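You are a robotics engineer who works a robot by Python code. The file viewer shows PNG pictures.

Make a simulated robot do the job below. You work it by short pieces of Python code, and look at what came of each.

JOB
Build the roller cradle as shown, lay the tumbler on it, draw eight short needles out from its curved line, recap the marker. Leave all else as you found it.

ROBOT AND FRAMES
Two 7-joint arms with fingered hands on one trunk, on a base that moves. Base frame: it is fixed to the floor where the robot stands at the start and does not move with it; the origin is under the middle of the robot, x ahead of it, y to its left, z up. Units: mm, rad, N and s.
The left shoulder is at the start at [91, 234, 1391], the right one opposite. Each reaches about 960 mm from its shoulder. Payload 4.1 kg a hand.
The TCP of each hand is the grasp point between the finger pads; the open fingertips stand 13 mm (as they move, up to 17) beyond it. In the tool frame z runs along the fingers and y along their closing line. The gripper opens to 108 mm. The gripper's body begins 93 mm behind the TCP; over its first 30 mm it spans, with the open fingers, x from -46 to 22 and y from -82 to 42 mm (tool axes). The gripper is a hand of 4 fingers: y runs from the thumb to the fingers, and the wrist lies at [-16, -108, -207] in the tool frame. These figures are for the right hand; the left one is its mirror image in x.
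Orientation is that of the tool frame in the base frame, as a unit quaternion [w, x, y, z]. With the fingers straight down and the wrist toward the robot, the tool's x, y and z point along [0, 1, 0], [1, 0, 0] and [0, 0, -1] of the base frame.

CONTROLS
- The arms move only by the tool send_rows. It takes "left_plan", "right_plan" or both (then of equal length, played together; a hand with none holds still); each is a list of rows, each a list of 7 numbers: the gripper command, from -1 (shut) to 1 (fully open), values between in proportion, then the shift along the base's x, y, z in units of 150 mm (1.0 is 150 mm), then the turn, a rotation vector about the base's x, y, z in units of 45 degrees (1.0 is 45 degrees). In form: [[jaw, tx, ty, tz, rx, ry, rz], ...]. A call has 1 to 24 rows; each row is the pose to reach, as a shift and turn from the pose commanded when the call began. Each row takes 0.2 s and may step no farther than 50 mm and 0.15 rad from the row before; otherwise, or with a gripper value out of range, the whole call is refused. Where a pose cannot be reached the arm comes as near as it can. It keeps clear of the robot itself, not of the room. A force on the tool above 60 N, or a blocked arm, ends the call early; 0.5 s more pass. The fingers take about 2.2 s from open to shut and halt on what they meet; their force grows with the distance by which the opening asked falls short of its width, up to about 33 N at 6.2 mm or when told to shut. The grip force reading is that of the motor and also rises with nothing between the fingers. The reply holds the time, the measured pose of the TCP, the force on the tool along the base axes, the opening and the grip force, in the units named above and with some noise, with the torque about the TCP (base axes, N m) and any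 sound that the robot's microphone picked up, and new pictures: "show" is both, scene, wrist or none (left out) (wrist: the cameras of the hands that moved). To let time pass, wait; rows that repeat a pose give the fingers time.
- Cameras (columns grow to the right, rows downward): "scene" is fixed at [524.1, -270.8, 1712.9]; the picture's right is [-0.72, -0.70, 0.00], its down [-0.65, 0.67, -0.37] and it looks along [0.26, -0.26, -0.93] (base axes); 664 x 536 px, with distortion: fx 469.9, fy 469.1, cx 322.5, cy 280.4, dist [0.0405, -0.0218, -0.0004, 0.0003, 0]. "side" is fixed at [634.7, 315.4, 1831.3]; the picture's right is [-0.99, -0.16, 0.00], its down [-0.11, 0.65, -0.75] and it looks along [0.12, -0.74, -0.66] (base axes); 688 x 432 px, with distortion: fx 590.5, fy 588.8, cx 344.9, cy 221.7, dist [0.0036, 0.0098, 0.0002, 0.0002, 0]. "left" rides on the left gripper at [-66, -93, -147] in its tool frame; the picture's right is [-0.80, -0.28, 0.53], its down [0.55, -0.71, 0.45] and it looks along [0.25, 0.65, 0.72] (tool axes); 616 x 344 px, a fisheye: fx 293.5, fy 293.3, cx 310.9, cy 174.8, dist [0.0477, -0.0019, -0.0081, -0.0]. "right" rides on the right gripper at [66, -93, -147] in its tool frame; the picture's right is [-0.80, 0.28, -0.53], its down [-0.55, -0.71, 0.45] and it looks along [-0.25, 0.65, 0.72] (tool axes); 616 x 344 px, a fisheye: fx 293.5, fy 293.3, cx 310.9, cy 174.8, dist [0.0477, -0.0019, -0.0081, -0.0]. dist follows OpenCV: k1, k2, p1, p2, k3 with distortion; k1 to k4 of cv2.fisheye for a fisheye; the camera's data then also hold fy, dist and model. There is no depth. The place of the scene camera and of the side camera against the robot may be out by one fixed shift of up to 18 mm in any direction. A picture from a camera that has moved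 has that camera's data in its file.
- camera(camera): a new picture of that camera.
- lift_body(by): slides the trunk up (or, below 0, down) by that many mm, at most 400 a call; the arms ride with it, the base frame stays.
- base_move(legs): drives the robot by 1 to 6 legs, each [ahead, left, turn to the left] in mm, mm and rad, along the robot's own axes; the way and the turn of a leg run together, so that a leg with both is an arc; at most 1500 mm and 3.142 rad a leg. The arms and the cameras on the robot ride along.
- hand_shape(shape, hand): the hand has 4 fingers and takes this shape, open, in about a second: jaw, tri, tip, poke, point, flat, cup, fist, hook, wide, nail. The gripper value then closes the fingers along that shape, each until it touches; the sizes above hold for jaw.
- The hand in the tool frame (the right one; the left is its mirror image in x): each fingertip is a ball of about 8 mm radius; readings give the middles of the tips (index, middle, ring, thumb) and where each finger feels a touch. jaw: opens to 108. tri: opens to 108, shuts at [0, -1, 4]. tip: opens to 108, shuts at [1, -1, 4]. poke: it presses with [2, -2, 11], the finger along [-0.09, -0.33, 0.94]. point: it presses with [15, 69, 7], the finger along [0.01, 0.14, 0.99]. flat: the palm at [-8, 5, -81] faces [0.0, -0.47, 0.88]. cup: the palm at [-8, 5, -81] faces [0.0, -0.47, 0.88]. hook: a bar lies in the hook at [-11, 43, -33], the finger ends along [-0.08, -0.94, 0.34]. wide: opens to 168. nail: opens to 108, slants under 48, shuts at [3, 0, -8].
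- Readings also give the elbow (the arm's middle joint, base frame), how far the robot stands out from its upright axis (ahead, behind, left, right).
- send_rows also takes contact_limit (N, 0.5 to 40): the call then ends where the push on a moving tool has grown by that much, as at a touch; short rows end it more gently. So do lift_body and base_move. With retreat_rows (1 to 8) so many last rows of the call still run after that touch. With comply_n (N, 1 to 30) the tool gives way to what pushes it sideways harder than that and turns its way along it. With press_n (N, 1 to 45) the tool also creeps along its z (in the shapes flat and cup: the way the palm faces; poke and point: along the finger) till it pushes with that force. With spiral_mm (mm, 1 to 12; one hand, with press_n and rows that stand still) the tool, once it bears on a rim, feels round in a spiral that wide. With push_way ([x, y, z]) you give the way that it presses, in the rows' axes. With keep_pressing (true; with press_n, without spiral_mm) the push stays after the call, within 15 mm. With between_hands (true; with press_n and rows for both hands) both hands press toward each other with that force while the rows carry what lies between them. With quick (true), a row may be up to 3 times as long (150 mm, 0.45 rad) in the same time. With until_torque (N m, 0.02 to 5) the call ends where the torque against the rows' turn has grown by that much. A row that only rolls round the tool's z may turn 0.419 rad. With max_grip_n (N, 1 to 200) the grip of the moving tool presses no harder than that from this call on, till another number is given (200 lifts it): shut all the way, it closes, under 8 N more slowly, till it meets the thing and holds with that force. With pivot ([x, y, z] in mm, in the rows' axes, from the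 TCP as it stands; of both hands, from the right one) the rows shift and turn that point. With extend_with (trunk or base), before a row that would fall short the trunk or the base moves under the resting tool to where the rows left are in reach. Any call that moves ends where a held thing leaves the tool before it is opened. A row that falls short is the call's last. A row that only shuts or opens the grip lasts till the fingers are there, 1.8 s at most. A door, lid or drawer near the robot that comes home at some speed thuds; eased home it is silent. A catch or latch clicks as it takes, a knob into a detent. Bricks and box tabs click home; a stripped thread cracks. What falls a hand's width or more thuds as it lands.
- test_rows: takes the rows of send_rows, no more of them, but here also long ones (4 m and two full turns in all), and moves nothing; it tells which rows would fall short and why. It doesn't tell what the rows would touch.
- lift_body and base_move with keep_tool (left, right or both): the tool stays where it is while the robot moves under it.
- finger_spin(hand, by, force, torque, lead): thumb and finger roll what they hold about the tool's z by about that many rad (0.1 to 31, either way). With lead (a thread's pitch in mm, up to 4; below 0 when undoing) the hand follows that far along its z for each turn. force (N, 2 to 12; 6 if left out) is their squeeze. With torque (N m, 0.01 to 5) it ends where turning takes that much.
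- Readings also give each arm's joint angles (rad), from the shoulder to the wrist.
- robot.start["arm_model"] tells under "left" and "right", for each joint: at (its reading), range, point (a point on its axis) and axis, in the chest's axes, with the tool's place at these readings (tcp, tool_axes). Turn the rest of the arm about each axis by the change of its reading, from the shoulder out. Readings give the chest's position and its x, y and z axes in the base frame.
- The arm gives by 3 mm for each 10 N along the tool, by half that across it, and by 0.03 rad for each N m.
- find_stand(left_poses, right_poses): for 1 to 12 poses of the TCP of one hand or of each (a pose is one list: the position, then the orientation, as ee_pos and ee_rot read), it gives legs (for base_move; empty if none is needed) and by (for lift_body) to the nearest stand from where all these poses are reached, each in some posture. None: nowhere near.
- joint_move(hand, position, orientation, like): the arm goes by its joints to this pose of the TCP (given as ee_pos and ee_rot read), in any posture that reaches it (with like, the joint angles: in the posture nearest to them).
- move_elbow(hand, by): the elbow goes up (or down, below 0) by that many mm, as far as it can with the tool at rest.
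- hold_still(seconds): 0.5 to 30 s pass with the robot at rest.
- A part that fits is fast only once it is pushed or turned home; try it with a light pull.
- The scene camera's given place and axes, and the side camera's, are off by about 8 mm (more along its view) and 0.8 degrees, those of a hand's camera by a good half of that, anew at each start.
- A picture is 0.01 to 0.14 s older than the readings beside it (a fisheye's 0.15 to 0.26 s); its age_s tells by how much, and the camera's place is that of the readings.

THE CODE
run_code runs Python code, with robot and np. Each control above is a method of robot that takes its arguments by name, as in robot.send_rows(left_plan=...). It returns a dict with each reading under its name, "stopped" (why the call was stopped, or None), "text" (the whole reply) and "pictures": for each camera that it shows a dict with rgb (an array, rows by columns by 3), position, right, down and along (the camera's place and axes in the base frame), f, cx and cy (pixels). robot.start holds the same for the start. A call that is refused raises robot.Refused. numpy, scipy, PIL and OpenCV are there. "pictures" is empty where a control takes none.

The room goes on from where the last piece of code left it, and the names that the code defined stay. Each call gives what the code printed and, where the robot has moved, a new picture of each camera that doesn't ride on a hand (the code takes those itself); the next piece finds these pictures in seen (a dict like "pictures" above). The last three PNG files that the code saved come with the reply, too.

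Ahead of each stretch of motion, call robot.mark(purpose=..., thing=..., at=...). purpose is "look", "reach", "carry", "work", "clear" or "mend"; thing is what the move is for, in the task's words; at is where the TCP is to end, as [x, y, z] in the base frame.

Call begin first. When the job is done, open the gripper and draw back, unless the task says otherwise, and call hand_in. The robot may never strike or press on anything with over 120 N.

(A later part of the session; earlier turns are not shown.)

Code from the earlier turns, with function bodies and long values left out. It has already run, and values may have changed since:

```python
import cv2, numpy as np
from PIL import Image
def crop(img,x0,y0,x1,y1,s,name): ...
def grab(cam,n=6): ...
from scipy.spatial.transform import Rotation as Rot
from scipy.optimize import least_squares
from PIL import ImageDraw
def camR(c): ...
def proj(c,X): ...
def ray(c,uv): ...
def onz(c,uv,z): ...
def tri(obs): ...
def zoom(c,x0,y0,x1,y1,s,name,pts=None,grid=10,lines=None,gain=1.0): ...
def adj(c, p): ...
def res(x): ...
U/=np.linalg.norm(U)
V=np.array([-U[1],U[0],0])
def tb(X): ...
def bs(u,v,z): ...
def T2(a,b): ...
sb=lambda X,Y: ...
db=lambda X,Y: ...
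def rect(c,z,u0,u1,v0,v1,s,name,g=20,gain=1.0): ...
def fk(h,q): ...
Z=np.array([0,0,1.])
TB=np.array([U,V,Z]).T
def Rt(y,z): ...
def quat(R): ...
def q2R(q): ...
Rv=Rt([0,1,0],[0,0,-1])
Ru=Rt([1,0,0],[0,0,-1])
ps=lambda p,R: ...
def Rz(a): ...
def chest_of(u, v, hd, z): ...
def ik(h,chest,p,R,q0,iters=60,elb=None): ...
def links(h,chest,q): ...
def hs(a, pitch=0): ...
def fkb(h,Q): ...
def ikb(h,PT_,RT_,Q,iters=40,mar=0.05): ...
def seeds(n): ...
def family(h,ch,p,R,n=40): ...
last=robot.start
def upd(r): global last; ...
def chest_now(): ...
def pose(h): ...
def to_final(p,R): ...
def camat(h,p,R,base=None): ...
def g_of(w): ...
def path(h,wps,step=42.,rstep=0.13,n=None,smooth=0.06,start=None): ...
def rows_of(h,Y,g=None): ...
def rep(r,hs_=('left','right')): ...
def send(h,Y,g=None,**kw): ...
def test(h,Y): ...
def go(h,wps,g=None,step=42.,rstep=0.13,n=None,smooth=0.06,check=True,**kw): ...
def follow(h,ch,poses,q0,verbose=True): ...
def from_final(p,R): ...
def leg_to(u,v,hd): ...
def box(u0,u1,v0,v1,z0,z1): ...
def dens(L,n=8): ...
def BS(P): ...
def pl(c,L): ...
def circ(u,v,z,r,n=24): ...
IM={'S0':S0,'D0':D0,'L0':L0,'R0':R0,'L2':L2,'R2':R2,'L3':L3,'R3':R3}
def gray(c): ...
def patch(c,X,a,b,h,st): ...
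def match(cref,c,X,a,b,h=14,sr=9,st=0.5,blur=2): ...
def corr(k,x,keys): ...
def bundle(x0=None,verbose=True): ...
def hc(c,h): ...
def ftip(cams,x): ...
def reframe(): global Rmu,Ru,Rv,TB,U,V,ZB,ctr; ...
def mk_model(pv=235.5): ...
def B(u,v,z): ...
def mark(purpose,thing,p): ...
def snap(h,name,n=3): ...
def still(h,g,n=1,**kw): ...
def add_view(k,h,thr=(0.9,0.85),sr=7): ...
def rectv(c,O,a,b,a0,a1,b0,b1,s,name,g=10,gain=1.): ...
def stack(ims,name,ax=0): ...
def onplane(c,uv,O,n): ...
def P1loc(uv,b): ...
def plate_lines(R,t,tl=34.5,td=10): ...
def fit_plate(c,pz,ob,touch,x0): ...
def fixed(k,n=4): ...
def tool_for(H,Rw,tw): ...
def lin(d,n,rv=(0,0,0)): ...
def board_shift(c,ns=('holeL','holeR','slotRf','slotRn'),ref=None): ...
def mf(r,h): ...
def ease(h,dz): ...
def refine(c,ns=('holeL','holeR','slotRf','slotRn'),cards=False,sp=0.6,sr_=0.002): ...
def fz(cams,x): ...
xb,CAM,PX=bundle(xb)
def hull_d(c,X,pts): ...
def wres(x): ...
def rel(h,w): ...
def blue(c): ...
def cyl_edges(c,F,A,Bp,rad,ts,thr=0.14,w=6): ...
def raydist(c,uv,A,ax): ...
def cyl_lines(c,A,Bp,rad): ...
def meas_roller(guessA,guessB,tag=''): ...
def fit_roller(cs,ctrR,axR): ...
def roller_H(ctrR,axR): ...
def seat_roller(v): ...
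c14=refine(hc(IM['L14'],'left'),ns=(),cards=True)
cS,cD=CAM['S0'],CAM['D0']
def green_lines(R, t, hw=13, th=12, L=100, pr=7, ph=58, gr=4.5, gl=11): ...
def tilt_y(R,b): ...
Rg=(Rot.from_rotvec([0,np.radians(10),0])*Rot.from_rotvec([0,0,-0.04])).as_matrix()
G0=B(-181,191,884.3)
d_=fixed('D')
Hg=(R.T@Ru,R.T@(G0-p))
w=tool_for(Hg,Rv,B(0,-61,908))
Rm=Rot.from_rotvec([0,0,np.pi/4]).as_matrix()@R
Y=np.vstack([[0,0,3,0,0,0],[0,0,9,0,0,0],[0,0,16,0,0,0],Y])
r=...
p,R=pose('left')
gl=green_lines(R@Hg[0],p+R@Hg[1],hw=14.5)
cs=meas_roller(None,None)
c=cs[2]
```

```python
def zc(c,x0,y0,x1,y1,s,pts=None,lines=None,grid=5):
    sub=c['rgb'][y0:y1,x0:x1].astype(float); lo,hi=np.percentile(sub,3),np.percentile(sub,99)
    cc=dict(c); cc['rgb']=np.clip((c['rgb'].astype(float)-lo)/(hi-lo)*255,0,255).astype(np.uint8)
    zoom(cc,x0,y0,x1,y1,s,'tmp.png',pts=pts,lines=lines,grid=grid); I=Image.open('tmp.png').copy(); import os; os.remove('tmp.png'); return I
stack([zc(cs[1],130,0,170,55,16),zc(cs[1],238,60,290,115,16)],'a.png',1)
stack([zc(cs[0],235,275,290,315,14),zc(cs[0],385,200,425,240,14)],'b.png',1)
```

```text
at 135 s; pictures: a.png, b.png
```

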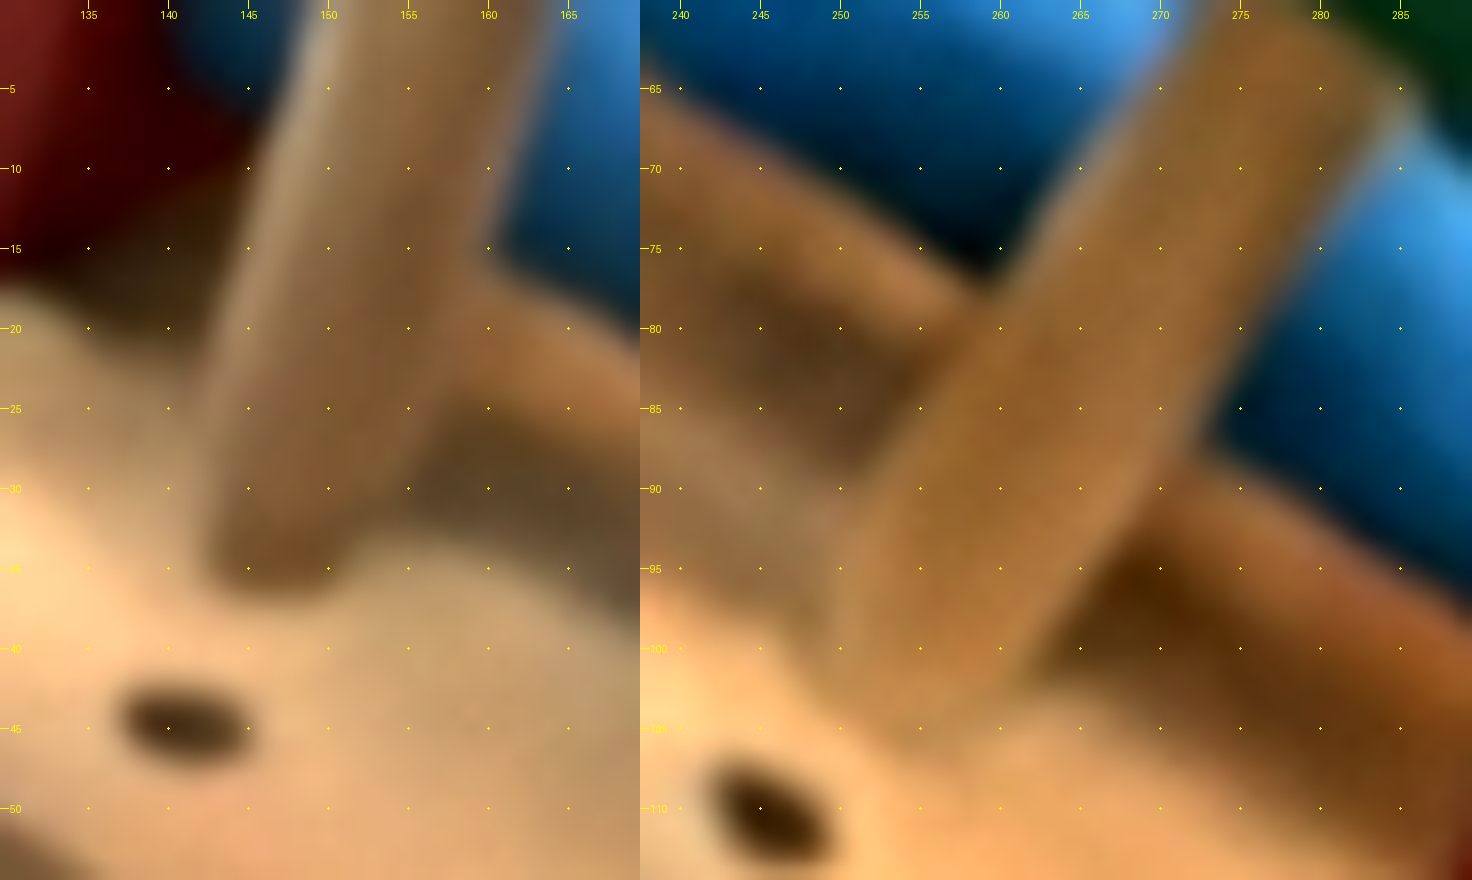

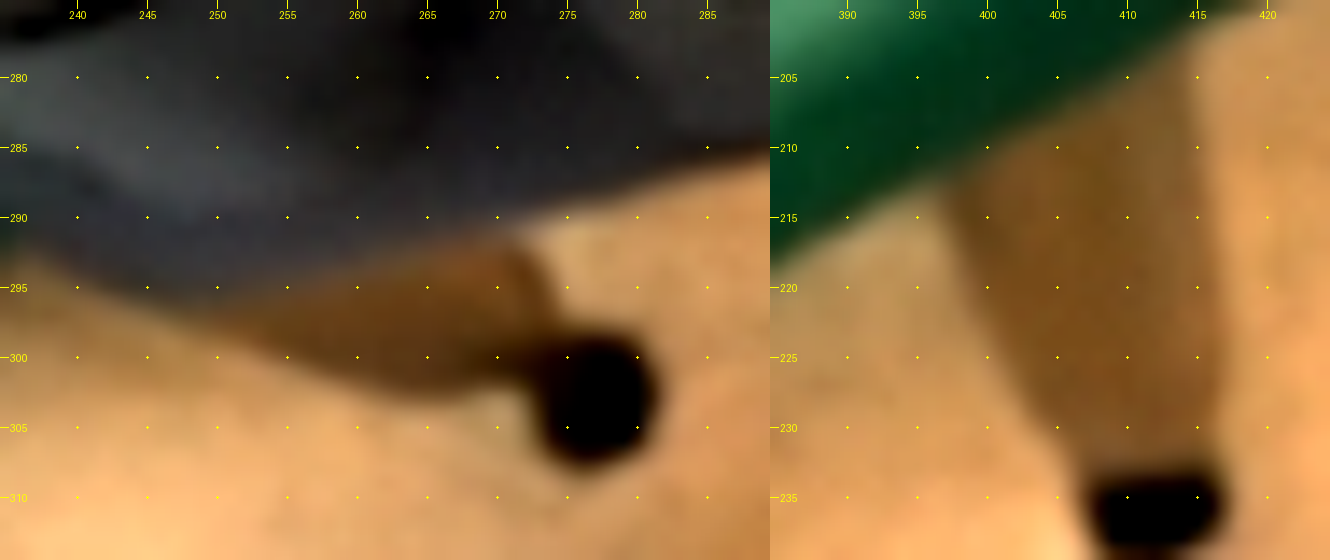

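```python
cl,cr=cs[0],cs[1]
EL=[(cr,x) for x in[(148.2,1),(146,8),(144.2,15),(164.3,1),(162.2,8),(160,15)]]+[(cl,x) for x in[(250,298.7),(257,301.3),(262,303)]]
ER=[(cr,x) for x in[(270.3,63),(265.3,70),(260.7,76),(284.8,68),(279.5,76),(273.5,85),(266.5,95)]]+[(cl,x) for x in[(396.2,214),(399,222),(401.5,227.5),(414.6,203),(416,213),(417.3,222)]]
p,R=pose('left'); Rg0=R@Hg[0]; tg0=p+R@Hg[1]
def gres(x):
    Rw=Rot.from_rotvec(TB@x[3:6]).as_matrix()@Rg0; t=tg0+TB@x[:3]; r=[]
    for a,E in((70,EL),(-70,ER)): r+=[(raydist(c,uv,t+Rw@[a,0,0],Rw[:,2])-x[6])/0.4 for c,uv in E]
    for a,c,uv,sg in((70,cr,(146.8,35),.6),(70,cl,(270.5,297),1.2),(-70,cl,(411,228.5),.8)): r+=list((proj(c,t+Rw@[a,0,81])[0]-uv)/sg)
    r+=list(x[3:6]/0.05)
    return np.array(r)
s=least_squares(gres,[0,0,0,0,0,0,7]); print(s.x.round(3),s.cost,np.sqrt(np.diag(np.linalg.inv(s.jac.T@s.jac))).round(3))
Rw=Rot.from_rotvec(TB@s.x[3:6]).as_matrix()@Rg0; tw=tg0+TB@s.x[:3]
print([tb(tw+Rw@[a,0,81]).round(2) for a in(70,-70)],(TB.T@Rw).round(3))
for c in(cl,cr): print(board_shift(c,ns=('holeL','holeR')))
print(tb(PX['holeL']),tb(PX['holeR']),tb(onz(cl,(276.7,303.2),ZB)),tb(onz(cl,(412.2,234.5),ZB)),tb(onz(cr,(141.1,44.8),ZB)),tb(onz(cr,(245.4,110.4),ZB)))
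gl=green_lines(Rw,tw,hw=14.5)
zoom(cl,160,120,500,344,4,'a.png',lines=[proj(cl,l) for l in gl],gain=1.3,grid=20)
```

```text
[ 1.986  1.833 -1.394  0.028  0.009 -0.004  7.565] 14.622595468408953 [0.285 0.903 0.89  0.015 0.005 0.004 0.091]
[array([-69.02, -57.5 , 826.47]), array([ 70.97, -57.83, 824.84])] [[-1.     0.003 -0.012]
 [ 0.002  1.     0.027]
 [ 0.012  0.027 -1.   ]]
{'holeL': [0.08, 1.51], 'holeR': [0.33, -0.19]}
{'holeL': [0.25, 0.33], 'holeR': [0.08, -0.31]}
[-69.83178887 -60.5987884  814.51944798] [ 70.27120229 -60.72848464 814.53874809] [-70.17994498 -60.61110315 814.52549476] [ 70.55471292 -60.4875983  814.52549476] [-70.06981091 -61.29973852 814.52549476] [ 69.713075   -60.99349093 814.52549476]
at 135 s; pictures: a.png
```

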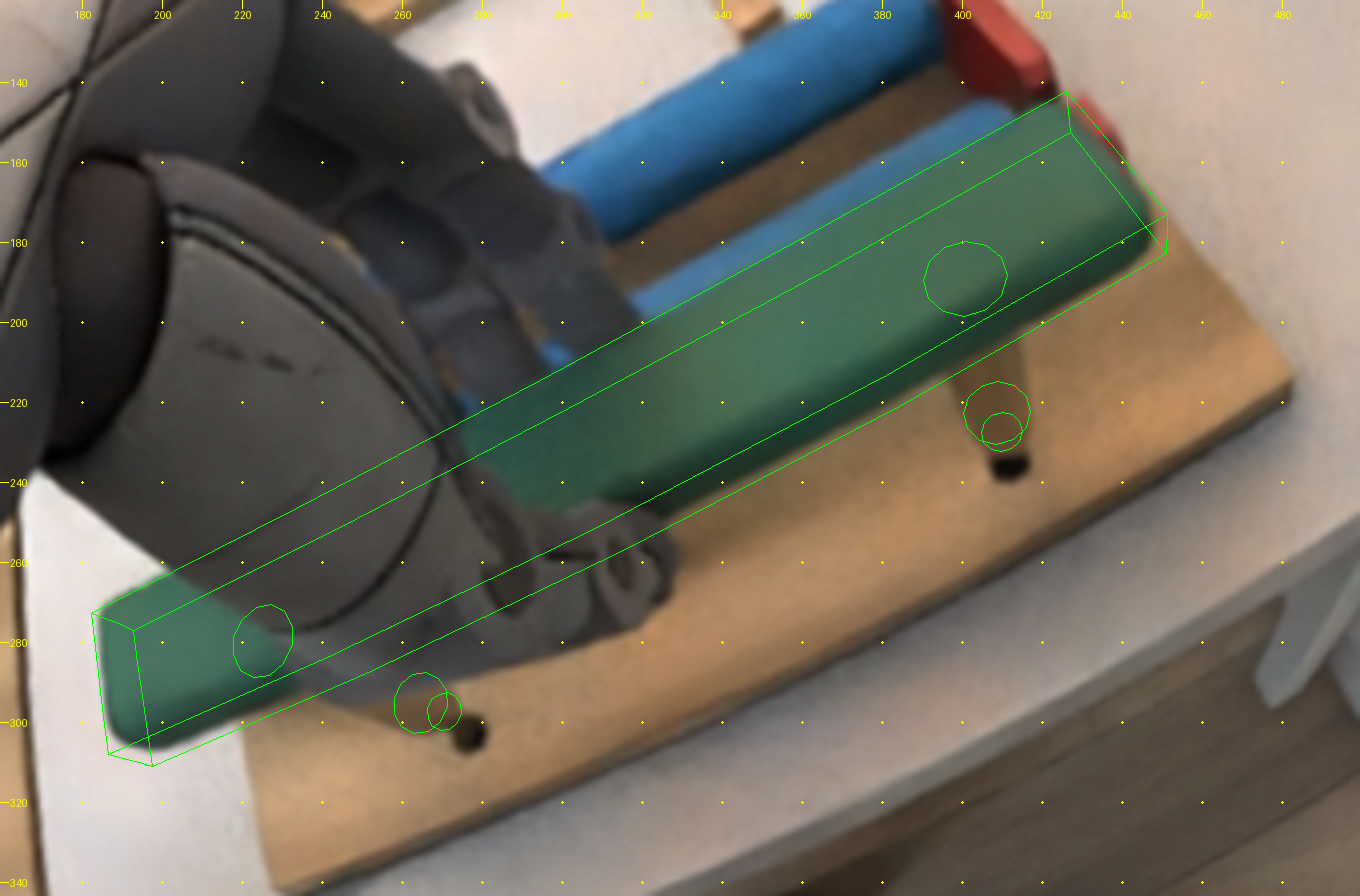

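```python
Rw2=Rot.from_rotvec(TB@[-0.008,0,0]).as_matrix()@Rw; tipc=tw+Rw@[0,0,81]
Hg=(R.T@Rw2,R.T@(tipc-p))   # frame at the middle between the peg tips
w=tool_for(Hg,Rv,B(0.1,-60.7,ZB+4)); r=go('left',[w],n=3,check=False)
p,R=pose('left'); print(tb(p+R@Hg[1]).round(2))
cl=refine(hc(grab('left',3),'left'),ns=(),cards=True); cr=hc(grab('right',3),'right')
stack([zc(cr,130,0,170,55,16),zc(cr,232,65,284,120,16)],'a.png',1)
stack([zc(cl,235,275,290,315,14),zc(cl,385,200,425,240,14)],'b.png',1)
```

```text
t 136.6 stopped: None
  left tcp [  4.4 -63.1 898.8] y [ 0.039  0.999 -0.019] z [ 0.18  -0.026 -0.983] F [-0.2 -0.2  0.6] M [-0.   -0.02  0.02] w 26.1 gf 21.6 el [-351. -175.  946.] q [0.3, 0.06, -1.12, 1.99, -0.36, -1.87, 1.51]
   ['left_touch: [[-8.5, 16.1, 3.9], [9.9, 17.1, 3.1], [26.9, 14.3, -0.6], [1.4, -13.5, 1.8]]', "left joints allow a turn about the tool's z of: [2.269, -0.175]"]
[  1.37 -60.43 819.26]
refine 21 [-0.131   0.3209 -0.401  -0.0004 -0.0024 -0.0009]
at 137 s; pictures: scene, side, a.png, b.png
```

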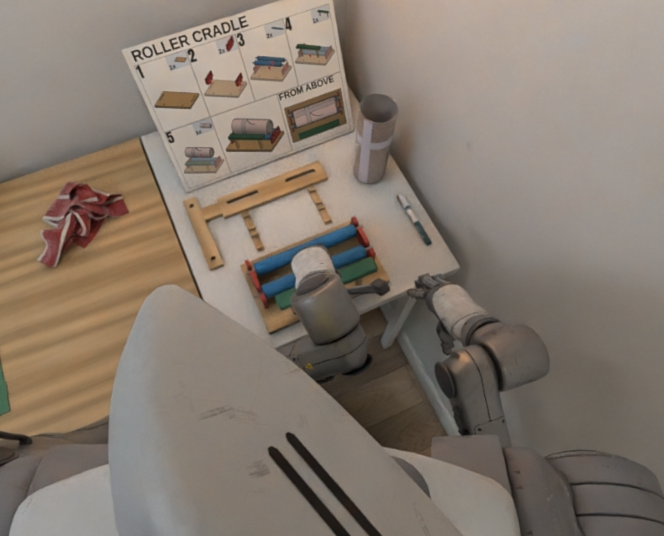

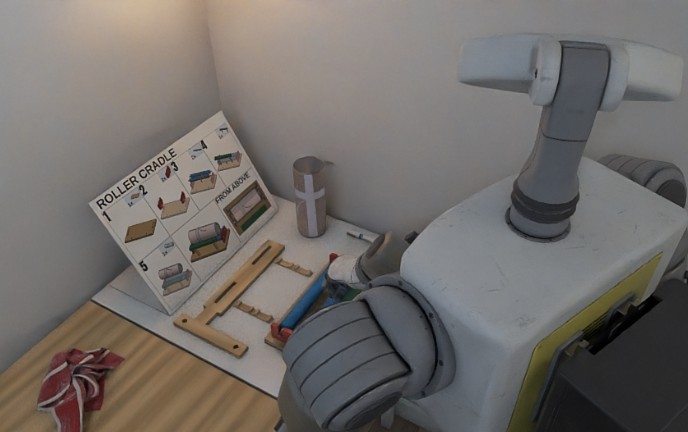

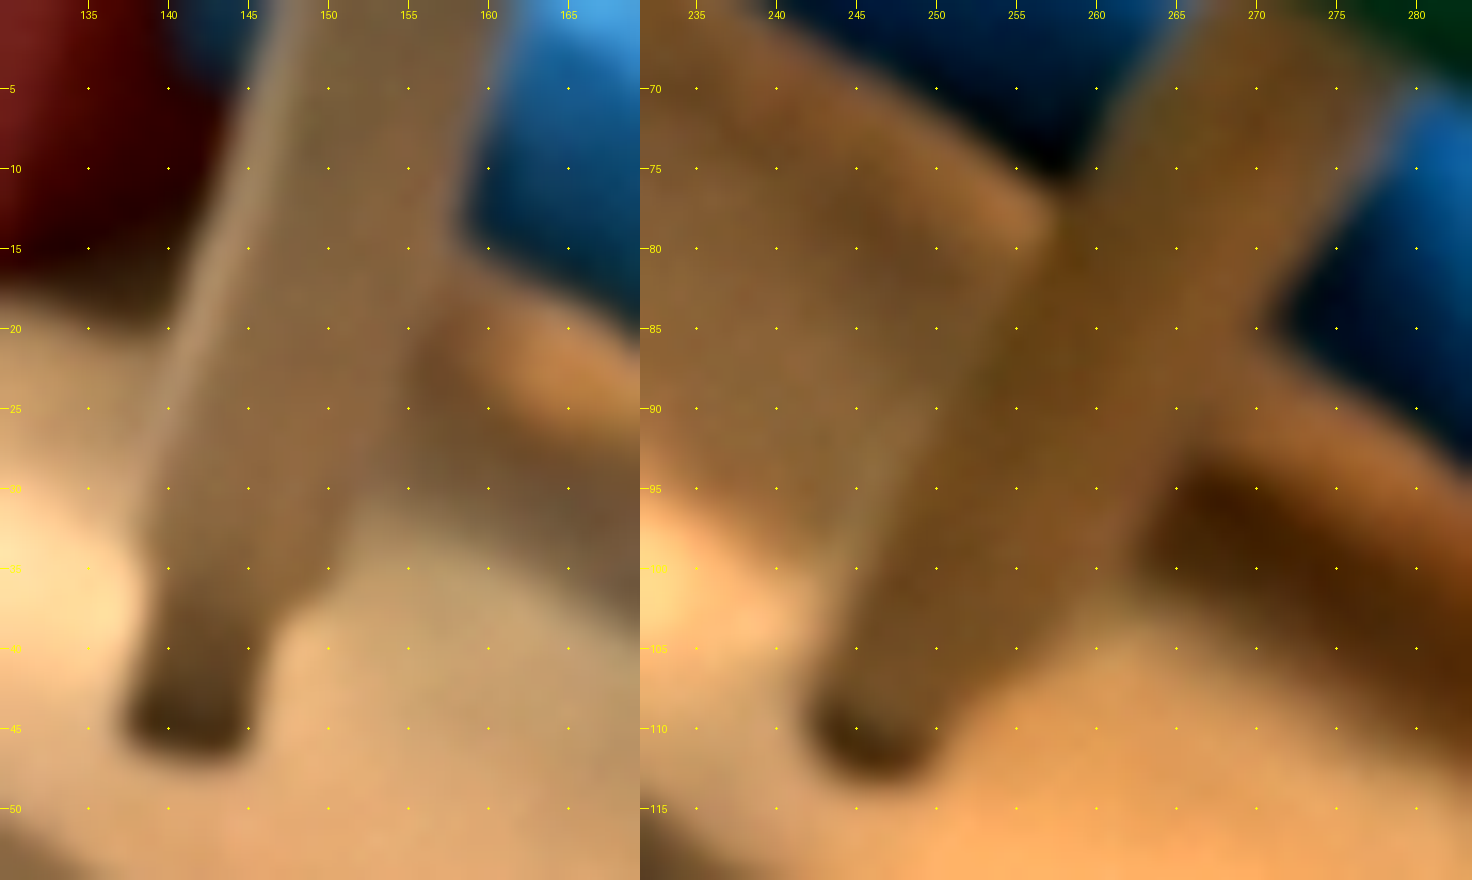

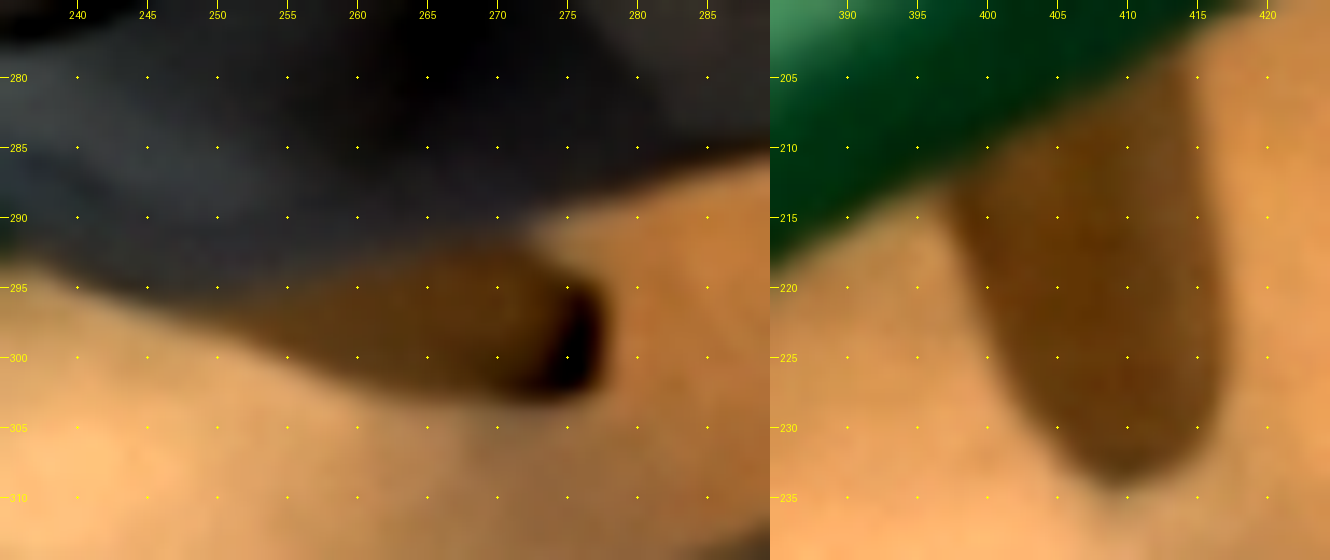

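```python
Y=lin((0,0,-20),14); Y[:,:3]+=TB@[-0.9,0,0]
r=send('left',Y,contact_limit=11); p,R=pose('left'); print('tips',tb(p+R@Hg[1]).round(2))
cl=hc(grab('left',3),'left'); cr=hc(grab('right',3),'right')
stack([zc(cr,130,0,170,55,14),zc(cr,232,65,284,120,14)],'a.png',1)
```

```text
t 138.7 stopped: stopped in row 8 (left hand): the force on the tool changed by as much as was asked; the commanded pose now lies on the row's line, as far along as the tool got
  left tcp [  3.5 -62.6 893.9] y [ 0.036  0.999 -0.018] z [ 0.181 -0.024 -0.983] F [ 0.6  0.6 -0.4] M [0.01 0.03 0.02] w 26.4 gf 21.9 el [-354. -174.  946.] q [0.29, 0.06, -1.12, 1.98, -0.36, -1.86, 1.52]
   ['left_touch: [[-9.5, 15.2, 3.8], [9.7, 15.5, 3.9], [27.0, 14.6, 0.0], [1.1, -14.1, 1.9]]', "left joints allow a turn about the tool's z of: [2.269, -0.349]", "stopped in row 8 (left hand): the force on the tool changed by as much as was asked; the commanded pose now lies on the row's line, as far along as the tool got"]
tips [  0.61 -59.8  814.37]
at 139 s; pictures: scene, side, a.png
```

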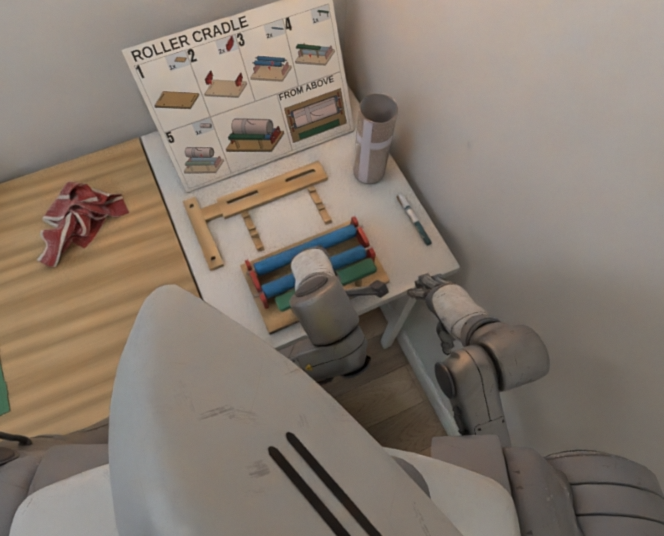

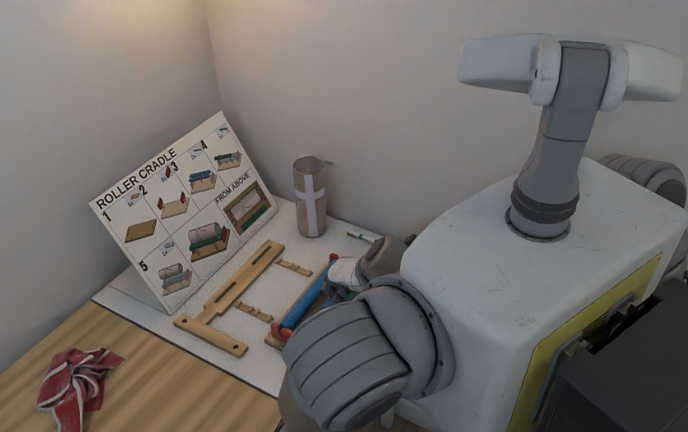

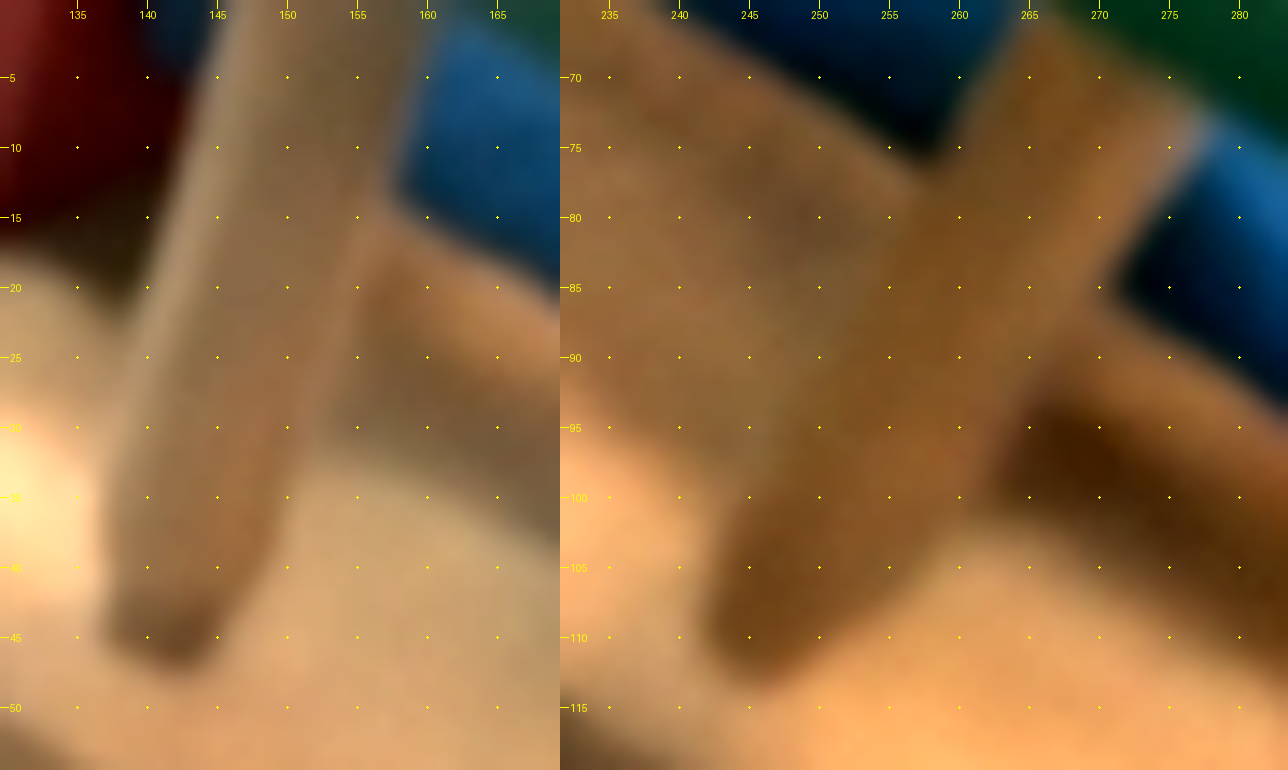

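```python
mark('work','green rest',pose('left')[0]-[0,0,10])
r=send('left',np.zeros((2,6)),press_n=18,spiral_mm=1.5,push_way=[0,0,-1])
p,R=pose('left'); print('tips',tb(p+R@Hg[1]).round(2),(TB.T@R@Hg[0]).round(3))
cl=hc(grab('left',3),'left'); cr=hc(grab('right',3),'right')
stack([zc(cr,130,0,170,55,14),zc(cr,232,65,284,120,14)],'a.png',1)
zoom(cl,160,120,500,344,4,'b.png',gain=1.3,grid=20)
```

```text
t 141.9 stopped: stopped in row 2 (left hand): it sank and bears again, or is held from two sides; the commanded pose is now the measured one
  left tcp [  4.3 -62.7 885.6] y [ 0.026  1.    -0.009] z [ 0.174 -0.013 -0.985] F [-2.  -2.6  3.5] M [-0.04 -0.01  0.06] w 26.9 gf 22.5 el [-352. -181.  944.] q [0.28, 0.06, -1.13, 1.95, -0.39, -1.84, 1.52]
   ['left_mean force: [0.98, 0.11, 5.58]', 'left_touch: [[-9.0, 16.1, 4.4], [8.7, 15.0, 3.7], [27.0, 15.4, 0.6], [1.7, -14.1, 1.7]]', 'right_mean force: [0.08, -0.01, 0.05]', "left joints allow a turn about the tool's z of: [4.538, -0.349]", 'the left tool went since the first touch: [-0.8, -1.9, -6.8]', 'heard: snap', 'stopped in row 2 (left hand): it sank and bears again, or is held from two sides; the commanded pose is now the measured one']
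tips [  0.77 -59.21 806.12] [[-1.    -0.007 -0.008]
 [-0.007  1.     0.013]
 [ 0.008  0.013 -1.   ]]
at 142 s; pictures: scene, side, a.png, b.png
```

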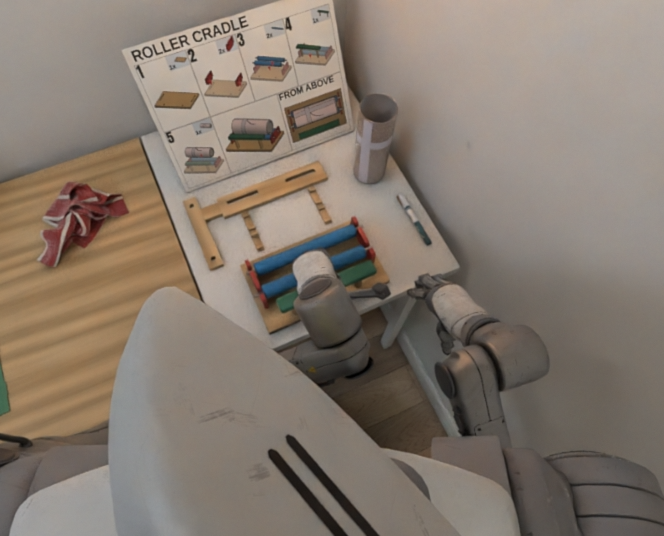

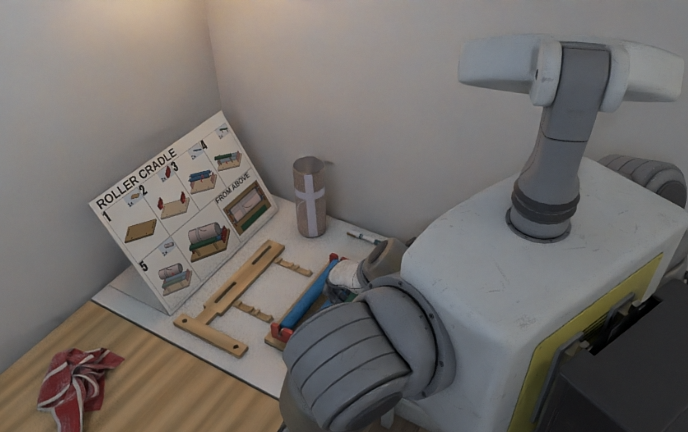

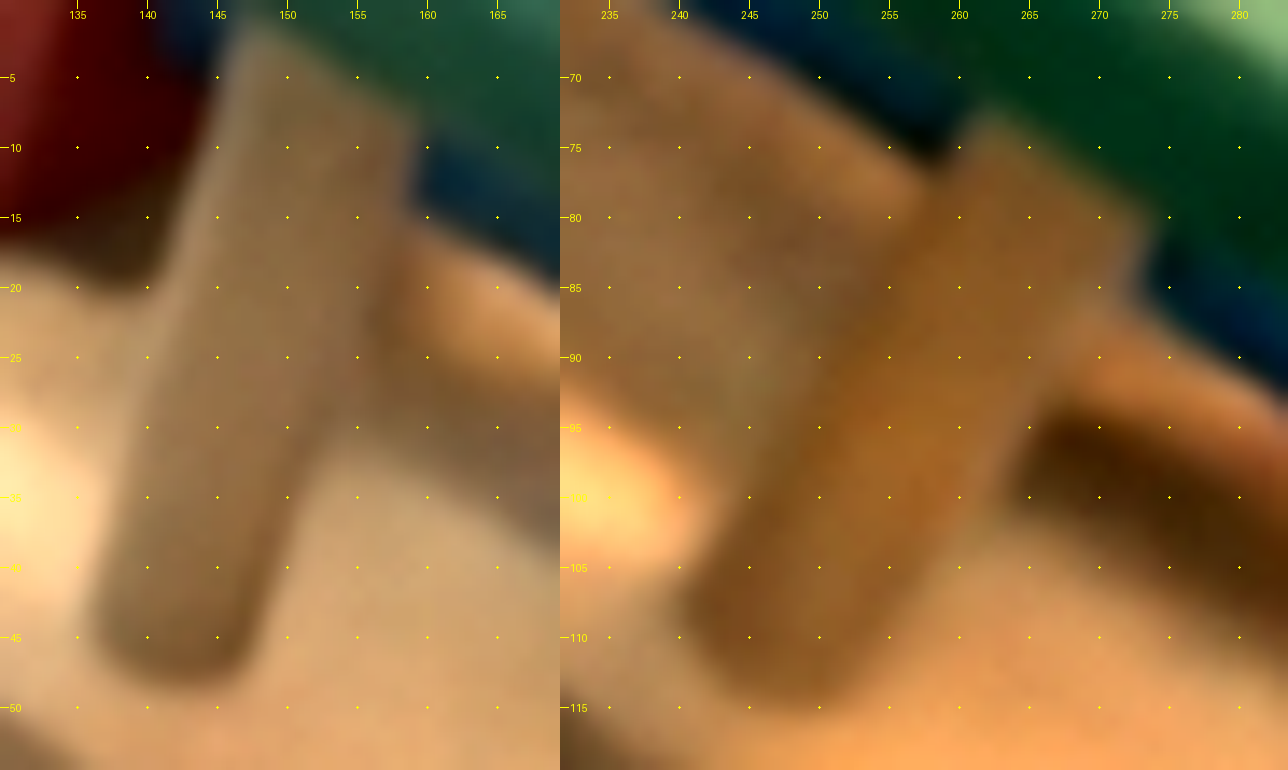

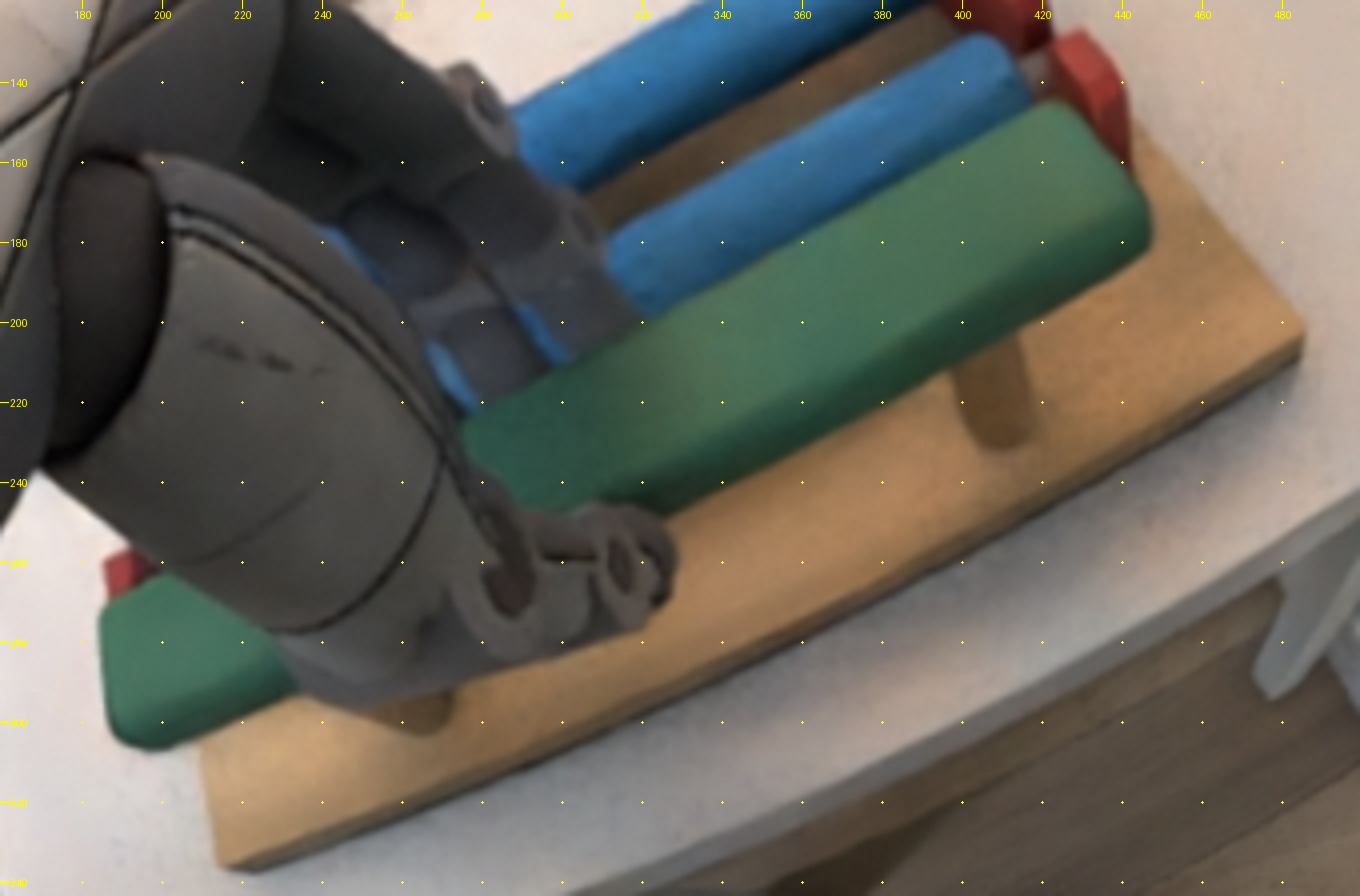

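```python
r=upd(robot.hold_still(seconds=0.5)); f=mf(r,'left'); print(f.round(2),r.get('heard'))
mark('clear','green rest',pose('left')[0]+[0,0,20])
d=TB@[f[0]/4,f[1]/4,0.5]
r=send('left',np.array([np.r_[d,0,0,0]]*3),[-1,-1,g_of(44)])
print(r['left_fingertips'])
```

```text
[-1.28 -0.53  2.91] None
t 144.4 stopped: None
  left tcp [  3.4 -62.  884.4] y [ 0.026  1.    -0.006] z [ 0.173 -0.01  -0.985] F [-0.  -0.5 -0.1] M [-0.    0.01  0.01] w 43.4 gf 0.1 el [-356. -180.  943.] q [0.28, 0.06, -1.13, 1.95, -0.39, -1.84, 1.52]
   ['left_mean force: [-0.02, 0.22, 1.14]', 'right_mean force: [0.32, 0.38, -0.09]', "left joints allow a turn about the tool's z of: [4.538, -0.349]"]
[[-9.3, 30.2, 3.6], [9.2, 29.7, 5.2], [26.8, 30.5, 0.3], [2.1, -29.5, 2.7]]
at 144 s; pictures: scene, side
```

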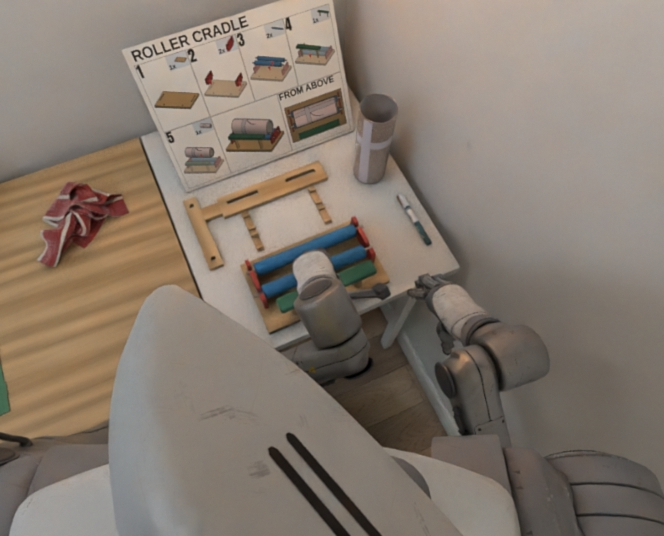

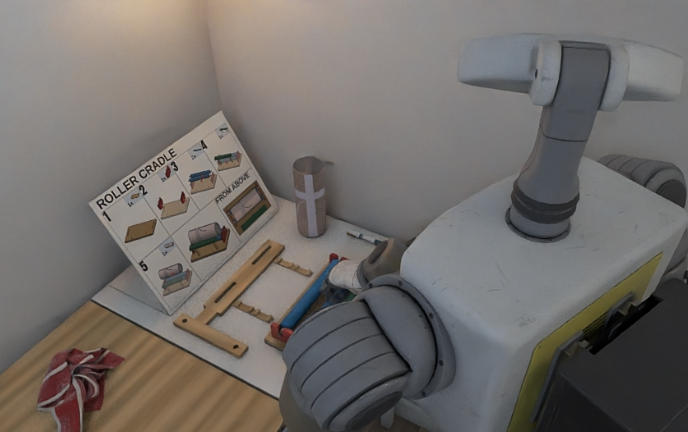

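```python
TC=np.array([220.6,187.2]); TR=37.5
def tum_lines(c): return cyl_lines(c,B(*TC,803),B(*TC,1005),TR)
c12=refine(hc(IM['L12'],'left'),ns=(),cards=True)
zoom(CAM['L2'],500,0,616,200,5,'a.png',lines=tum_lines(CAM['L2']),gain=1.2,grid=20)
stack([zc(cS,345,85,405,190,8,lines=tum_lines(cS),grid=20),zc(cD,280,140,340,245,8,lines=tum_lines(cD),grid=20)],'b.png',1)
def unwrap(c,s=2.5):
    ph=np.radians(np.arange(-150,120,1/(s*TR*np.pi/180))); zz=np.arange(1010,798,-1/s); PH,ZZ=np.meshgrid(ph,zz)
    X=BS(np.stack([TC[0]-TR*np.cos(PH),TC[1]+TR*np.sin(PH),ZZ],-1).reshape(-1,3)); N=np.stack([-np.cos(PH),np.sin(PH),0*PH],-1).reshape(-1,3)@TB.T
    vis=((c['position']-X)*N).sum(1)>0; p=proj(c,X).astype(np.float32); p[~vis]=-10; p=p.reshape(*PH.shape,2)
    I=Image.fromarray(np.clip(cv2.remap(c['rgb'],p[...,0],p[...,1],cv2.INTER_CUBIC)*1.4,0,255).astype(np.uint8)); d=ImageDraw.Draw(I)
    for a in range(-120,120,30):
        x=(a+150)*s*TR*np.pi/180; d.text((x-8,0),str(a),fill=(255,255,0))
        for z in range(820,1010,20): d.ellipse([x-1,(1010-z)*s-1,x+1,(1010-z)*s+1],fill=(255,255,0))
    for z in range(820,1010,20): d.text((0,(1010-z)*s-5),str(z),fill=(255,255,0))
    return I
stack([unwrap(c) for c in(CAM['L2'],c14,cD)],'c.png',1)
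```

```text
refine 21 [ 0.0461  0.152   0.658  -0.001   0.0006 -0.0011]
at 144 s; pictures: a.png, b.png, c.png
```

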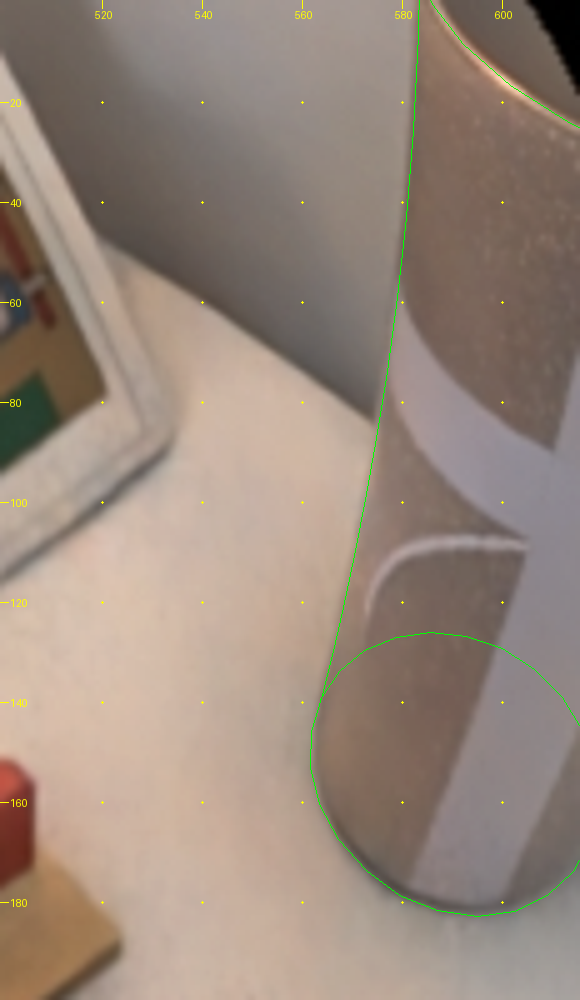

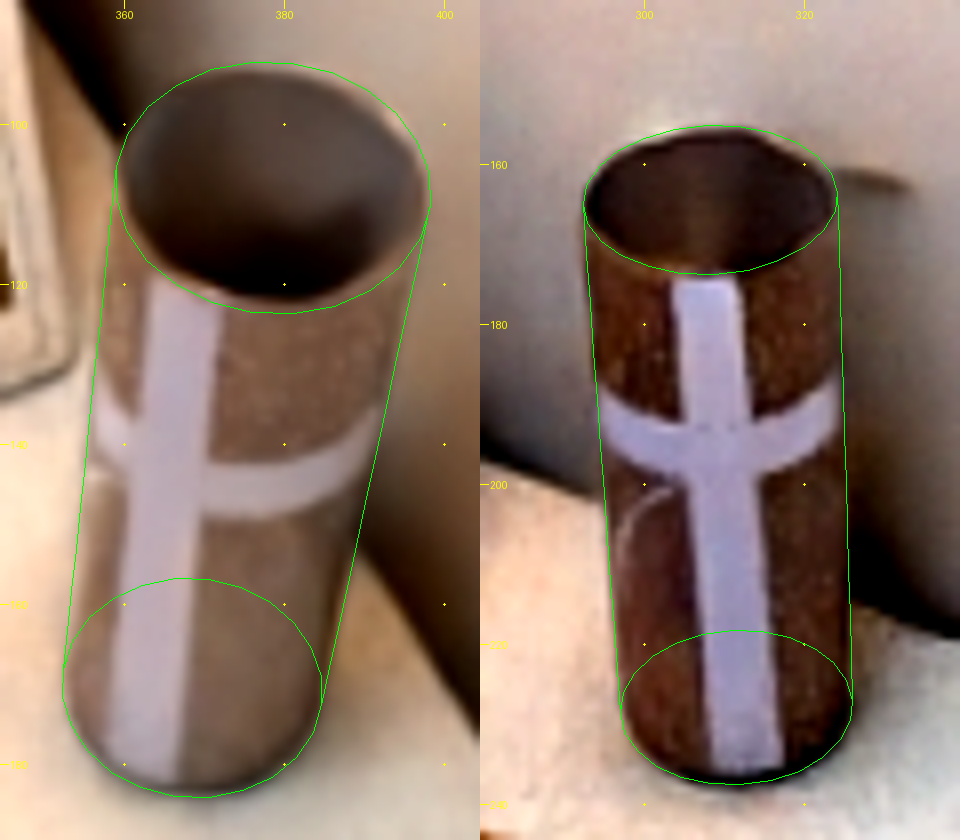

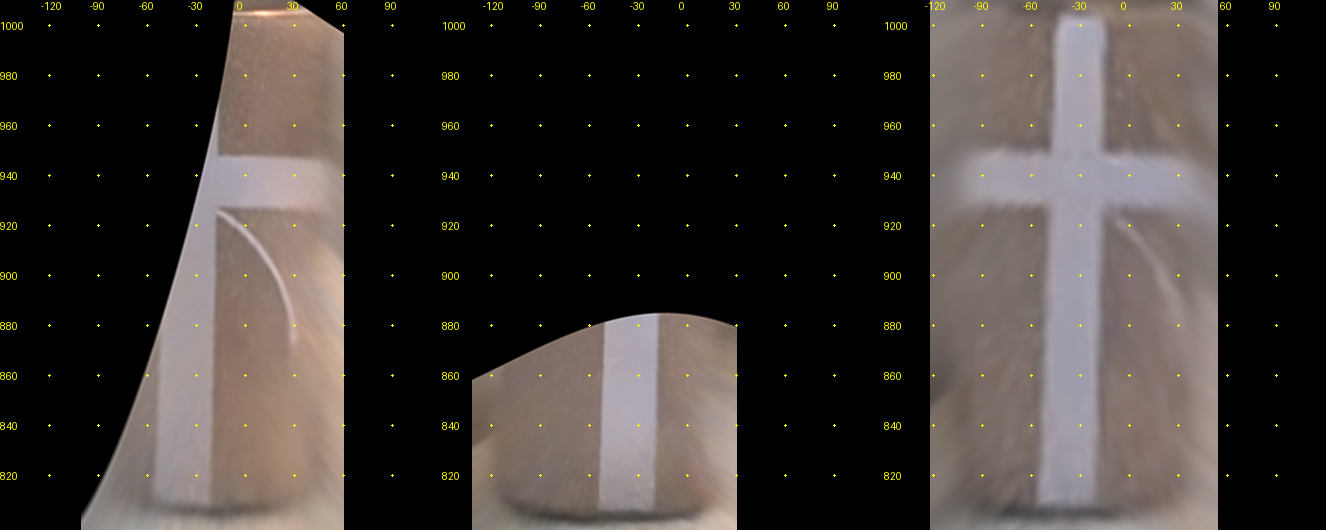

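```python
TR=37.0; ZT=802.5; TL=203.
def side_grasp(a,pch): return hs(a,pch)
def tum_frame(phi_top=None,axis=None,d=None):
    # tumbler frame: x = axis toward the open end, y = phi 0 direction, z = phi 90 direction (right-handed with a sign)
    return np.array([axis,d,np.cross(axis,d)]).T
F_stand=tum_frame(axis=Z,d=-U)
def F_lie(phi_top):
    a=np.radians(phi_top); return tum_frame(axis=-U,d=np.cos(a)*Z+np.sin(a)*V)
a_,p_,zg=54,22,908
Rpick=hs(a_,p_); cen_tool=np.array([8*np.cos(np.radians(p_)),0,-8*np.sin(np.radians(p_))])+3.6*np.array([np.sin(np.radians(p_)),0,np.cos(np.radians(p_))])
Ppick=B(*TC,zg)-Rpick@cen_tool
Ht=(Rpick.T@F_stand,Rpick.T@(B(*TC,ZT+TL/2)-Ppick)); print(tb(Ppick),Ht[1])
ZC=841.3+np.sqrt((TR+14)**2-26**2); print('ZC',ZC)
wpl=tool_for(Ht,F_lie(-20),B(0,19,ZC)); print(tb(wpl[0]),(TB.T@wpl[1]).round(2))
rv=Rot.from_matrix(wpl[1]@Rpick.T).as_rotvec(); print('rot',TB.T@rv,np.linalg.norm(rv))
ch=chest_now(); q=last['left_joint angles']
p,R=pose('left'); rv0=Rot.from_matrix(Rpick@R.T).as_rotvec(); print('rot0',TB.T@rv0,np.linalg.norm(rv0))
pre=Ppick-Rpick[:,2]*85
seq=[('up',p+[0,0,45],R),('mid',B(50,60,985),Rot.from_rotvec(rv0*.5).as_matrix()@R),('pre',pre+[0,0,10]+TB@[-10,-10,0],Rpick),('pick',Ppick,Rpick),('lift',Ppick+TB@[-30,-20,60],Rpick),
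('r1',B(110,110,1010),Rot.from_rotvec(rv*.33).as_matrix()@Rpick),('r2',B(40,50,1010),Rot.from_rotvec(rv*.66).as_matrix()@Rpick),('r3',wpl[0]+[0,0,50],wpl[1]),('pl',*wpl)]
follow('left',ch,seq,q)
def test_seq(h,seq):
    p0,R0_=pose(h); rows=[]; prev=np.zeros(3)
    for n,p,R in seq:
        v=Rot.from_matrix(R@R0_.T).as_rotvec(); an=np.linalg.norm(v)
        if an>1e-6:
            v2=v*(1-2*np.pi/an); v=v2 if np.linalg.norm(v2-prev)<np.linalg.norm(v-prev) else v
        prev=v; rows.append(np.r_[p-p0,v])
    return test(h,np.array(rows))
test_seq('left',seq)
```

```text
[217.68753882 185.08397309 900.        ] [5.05731915 0.         1.8394355 ]
ZC 885.1748219369606
[  4.          19.99229448 888.63536404] [[-0.93 -0.    0.37]
 [-0.1   0.96 -0.26]
 [-0.36 -0.28 -0.89]]
rot [-2.03162345 -0.35823003  2.03162345] 2.8953957368108614
rot0 [ 1.63987602  0.50300449 -2.00787425] 2.640788875568541
  up 0.1 0.1 [ 0.33  0.02 -1.1   2.02 -0.37 -1.96  1.46] el [-333. -172.  949.] fore [ -39. -220. 1094.] wr [ -51. -168. 1131.]
  mid 0.0 0.0 [ 0.76  0.52 -1.38  2.   -0.4  -1.17  0.98] el [-420.   21. 1068.] fore [-112.  -97. 1039.] wr [-101.  -77. 1100.]
  pre 0.3 0.2 [ 0.72  0.4  -0.99  1.25 -1.13  0.38  0.54] el [-386.    7. 1053.] fore [-87. 128. 975.] wr [ -70.  107. 1035.]
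  pick 0.0 0.0 [ 0.82  0.08 -0.8   0.66 -0.94  0.59  0.11] el [-263.  -25. 1059.] fore [-16. 156. 931.] wr [  4. 163. 993.]
  lift 0.0 0.0 [ 0.82  0.29 -0.93  1.05 -1.07  0.46  0.47] el [-331.   12. 1069.] fore [-44. 159. 992.] wr [ -26.  143. 1053.]
  r1 0.1 0.0 [ 1.26  0.63 -1.77  1.78 -0.45 -0.73  1.37] el [-378.  103. 1235.] fore [-103.   34. 1063.] wr [ -75.   17. 1119.]
  r2 0.0 0.0 [ 1.12  0.62 -1.57  2.15  0.09 -1.38  1.7 ] el [-392.   91. 1192.] fore [-118.  -82. 1119.] wr [ -89.  -59. 1172.]
  r3 0.0 0.0 [ 0.84  0.55 -1.28  2.14  0.46 -1.57  2.2 ] el [-417.   45. 1100.] fore [-112.  -85. 1117.] wr [ -89.  -33. 1147.]
  pl 0.1 0.1 [ 0.78  0.54 -1.33  2.04  0.38 -1.47  2.19] el [-422.   30. 1080.] fore [-112.  -85. 1067.] wr [ -89.  -33. 1097.]
test: every row is in reach
at 144 s; pictures: scene, side
```

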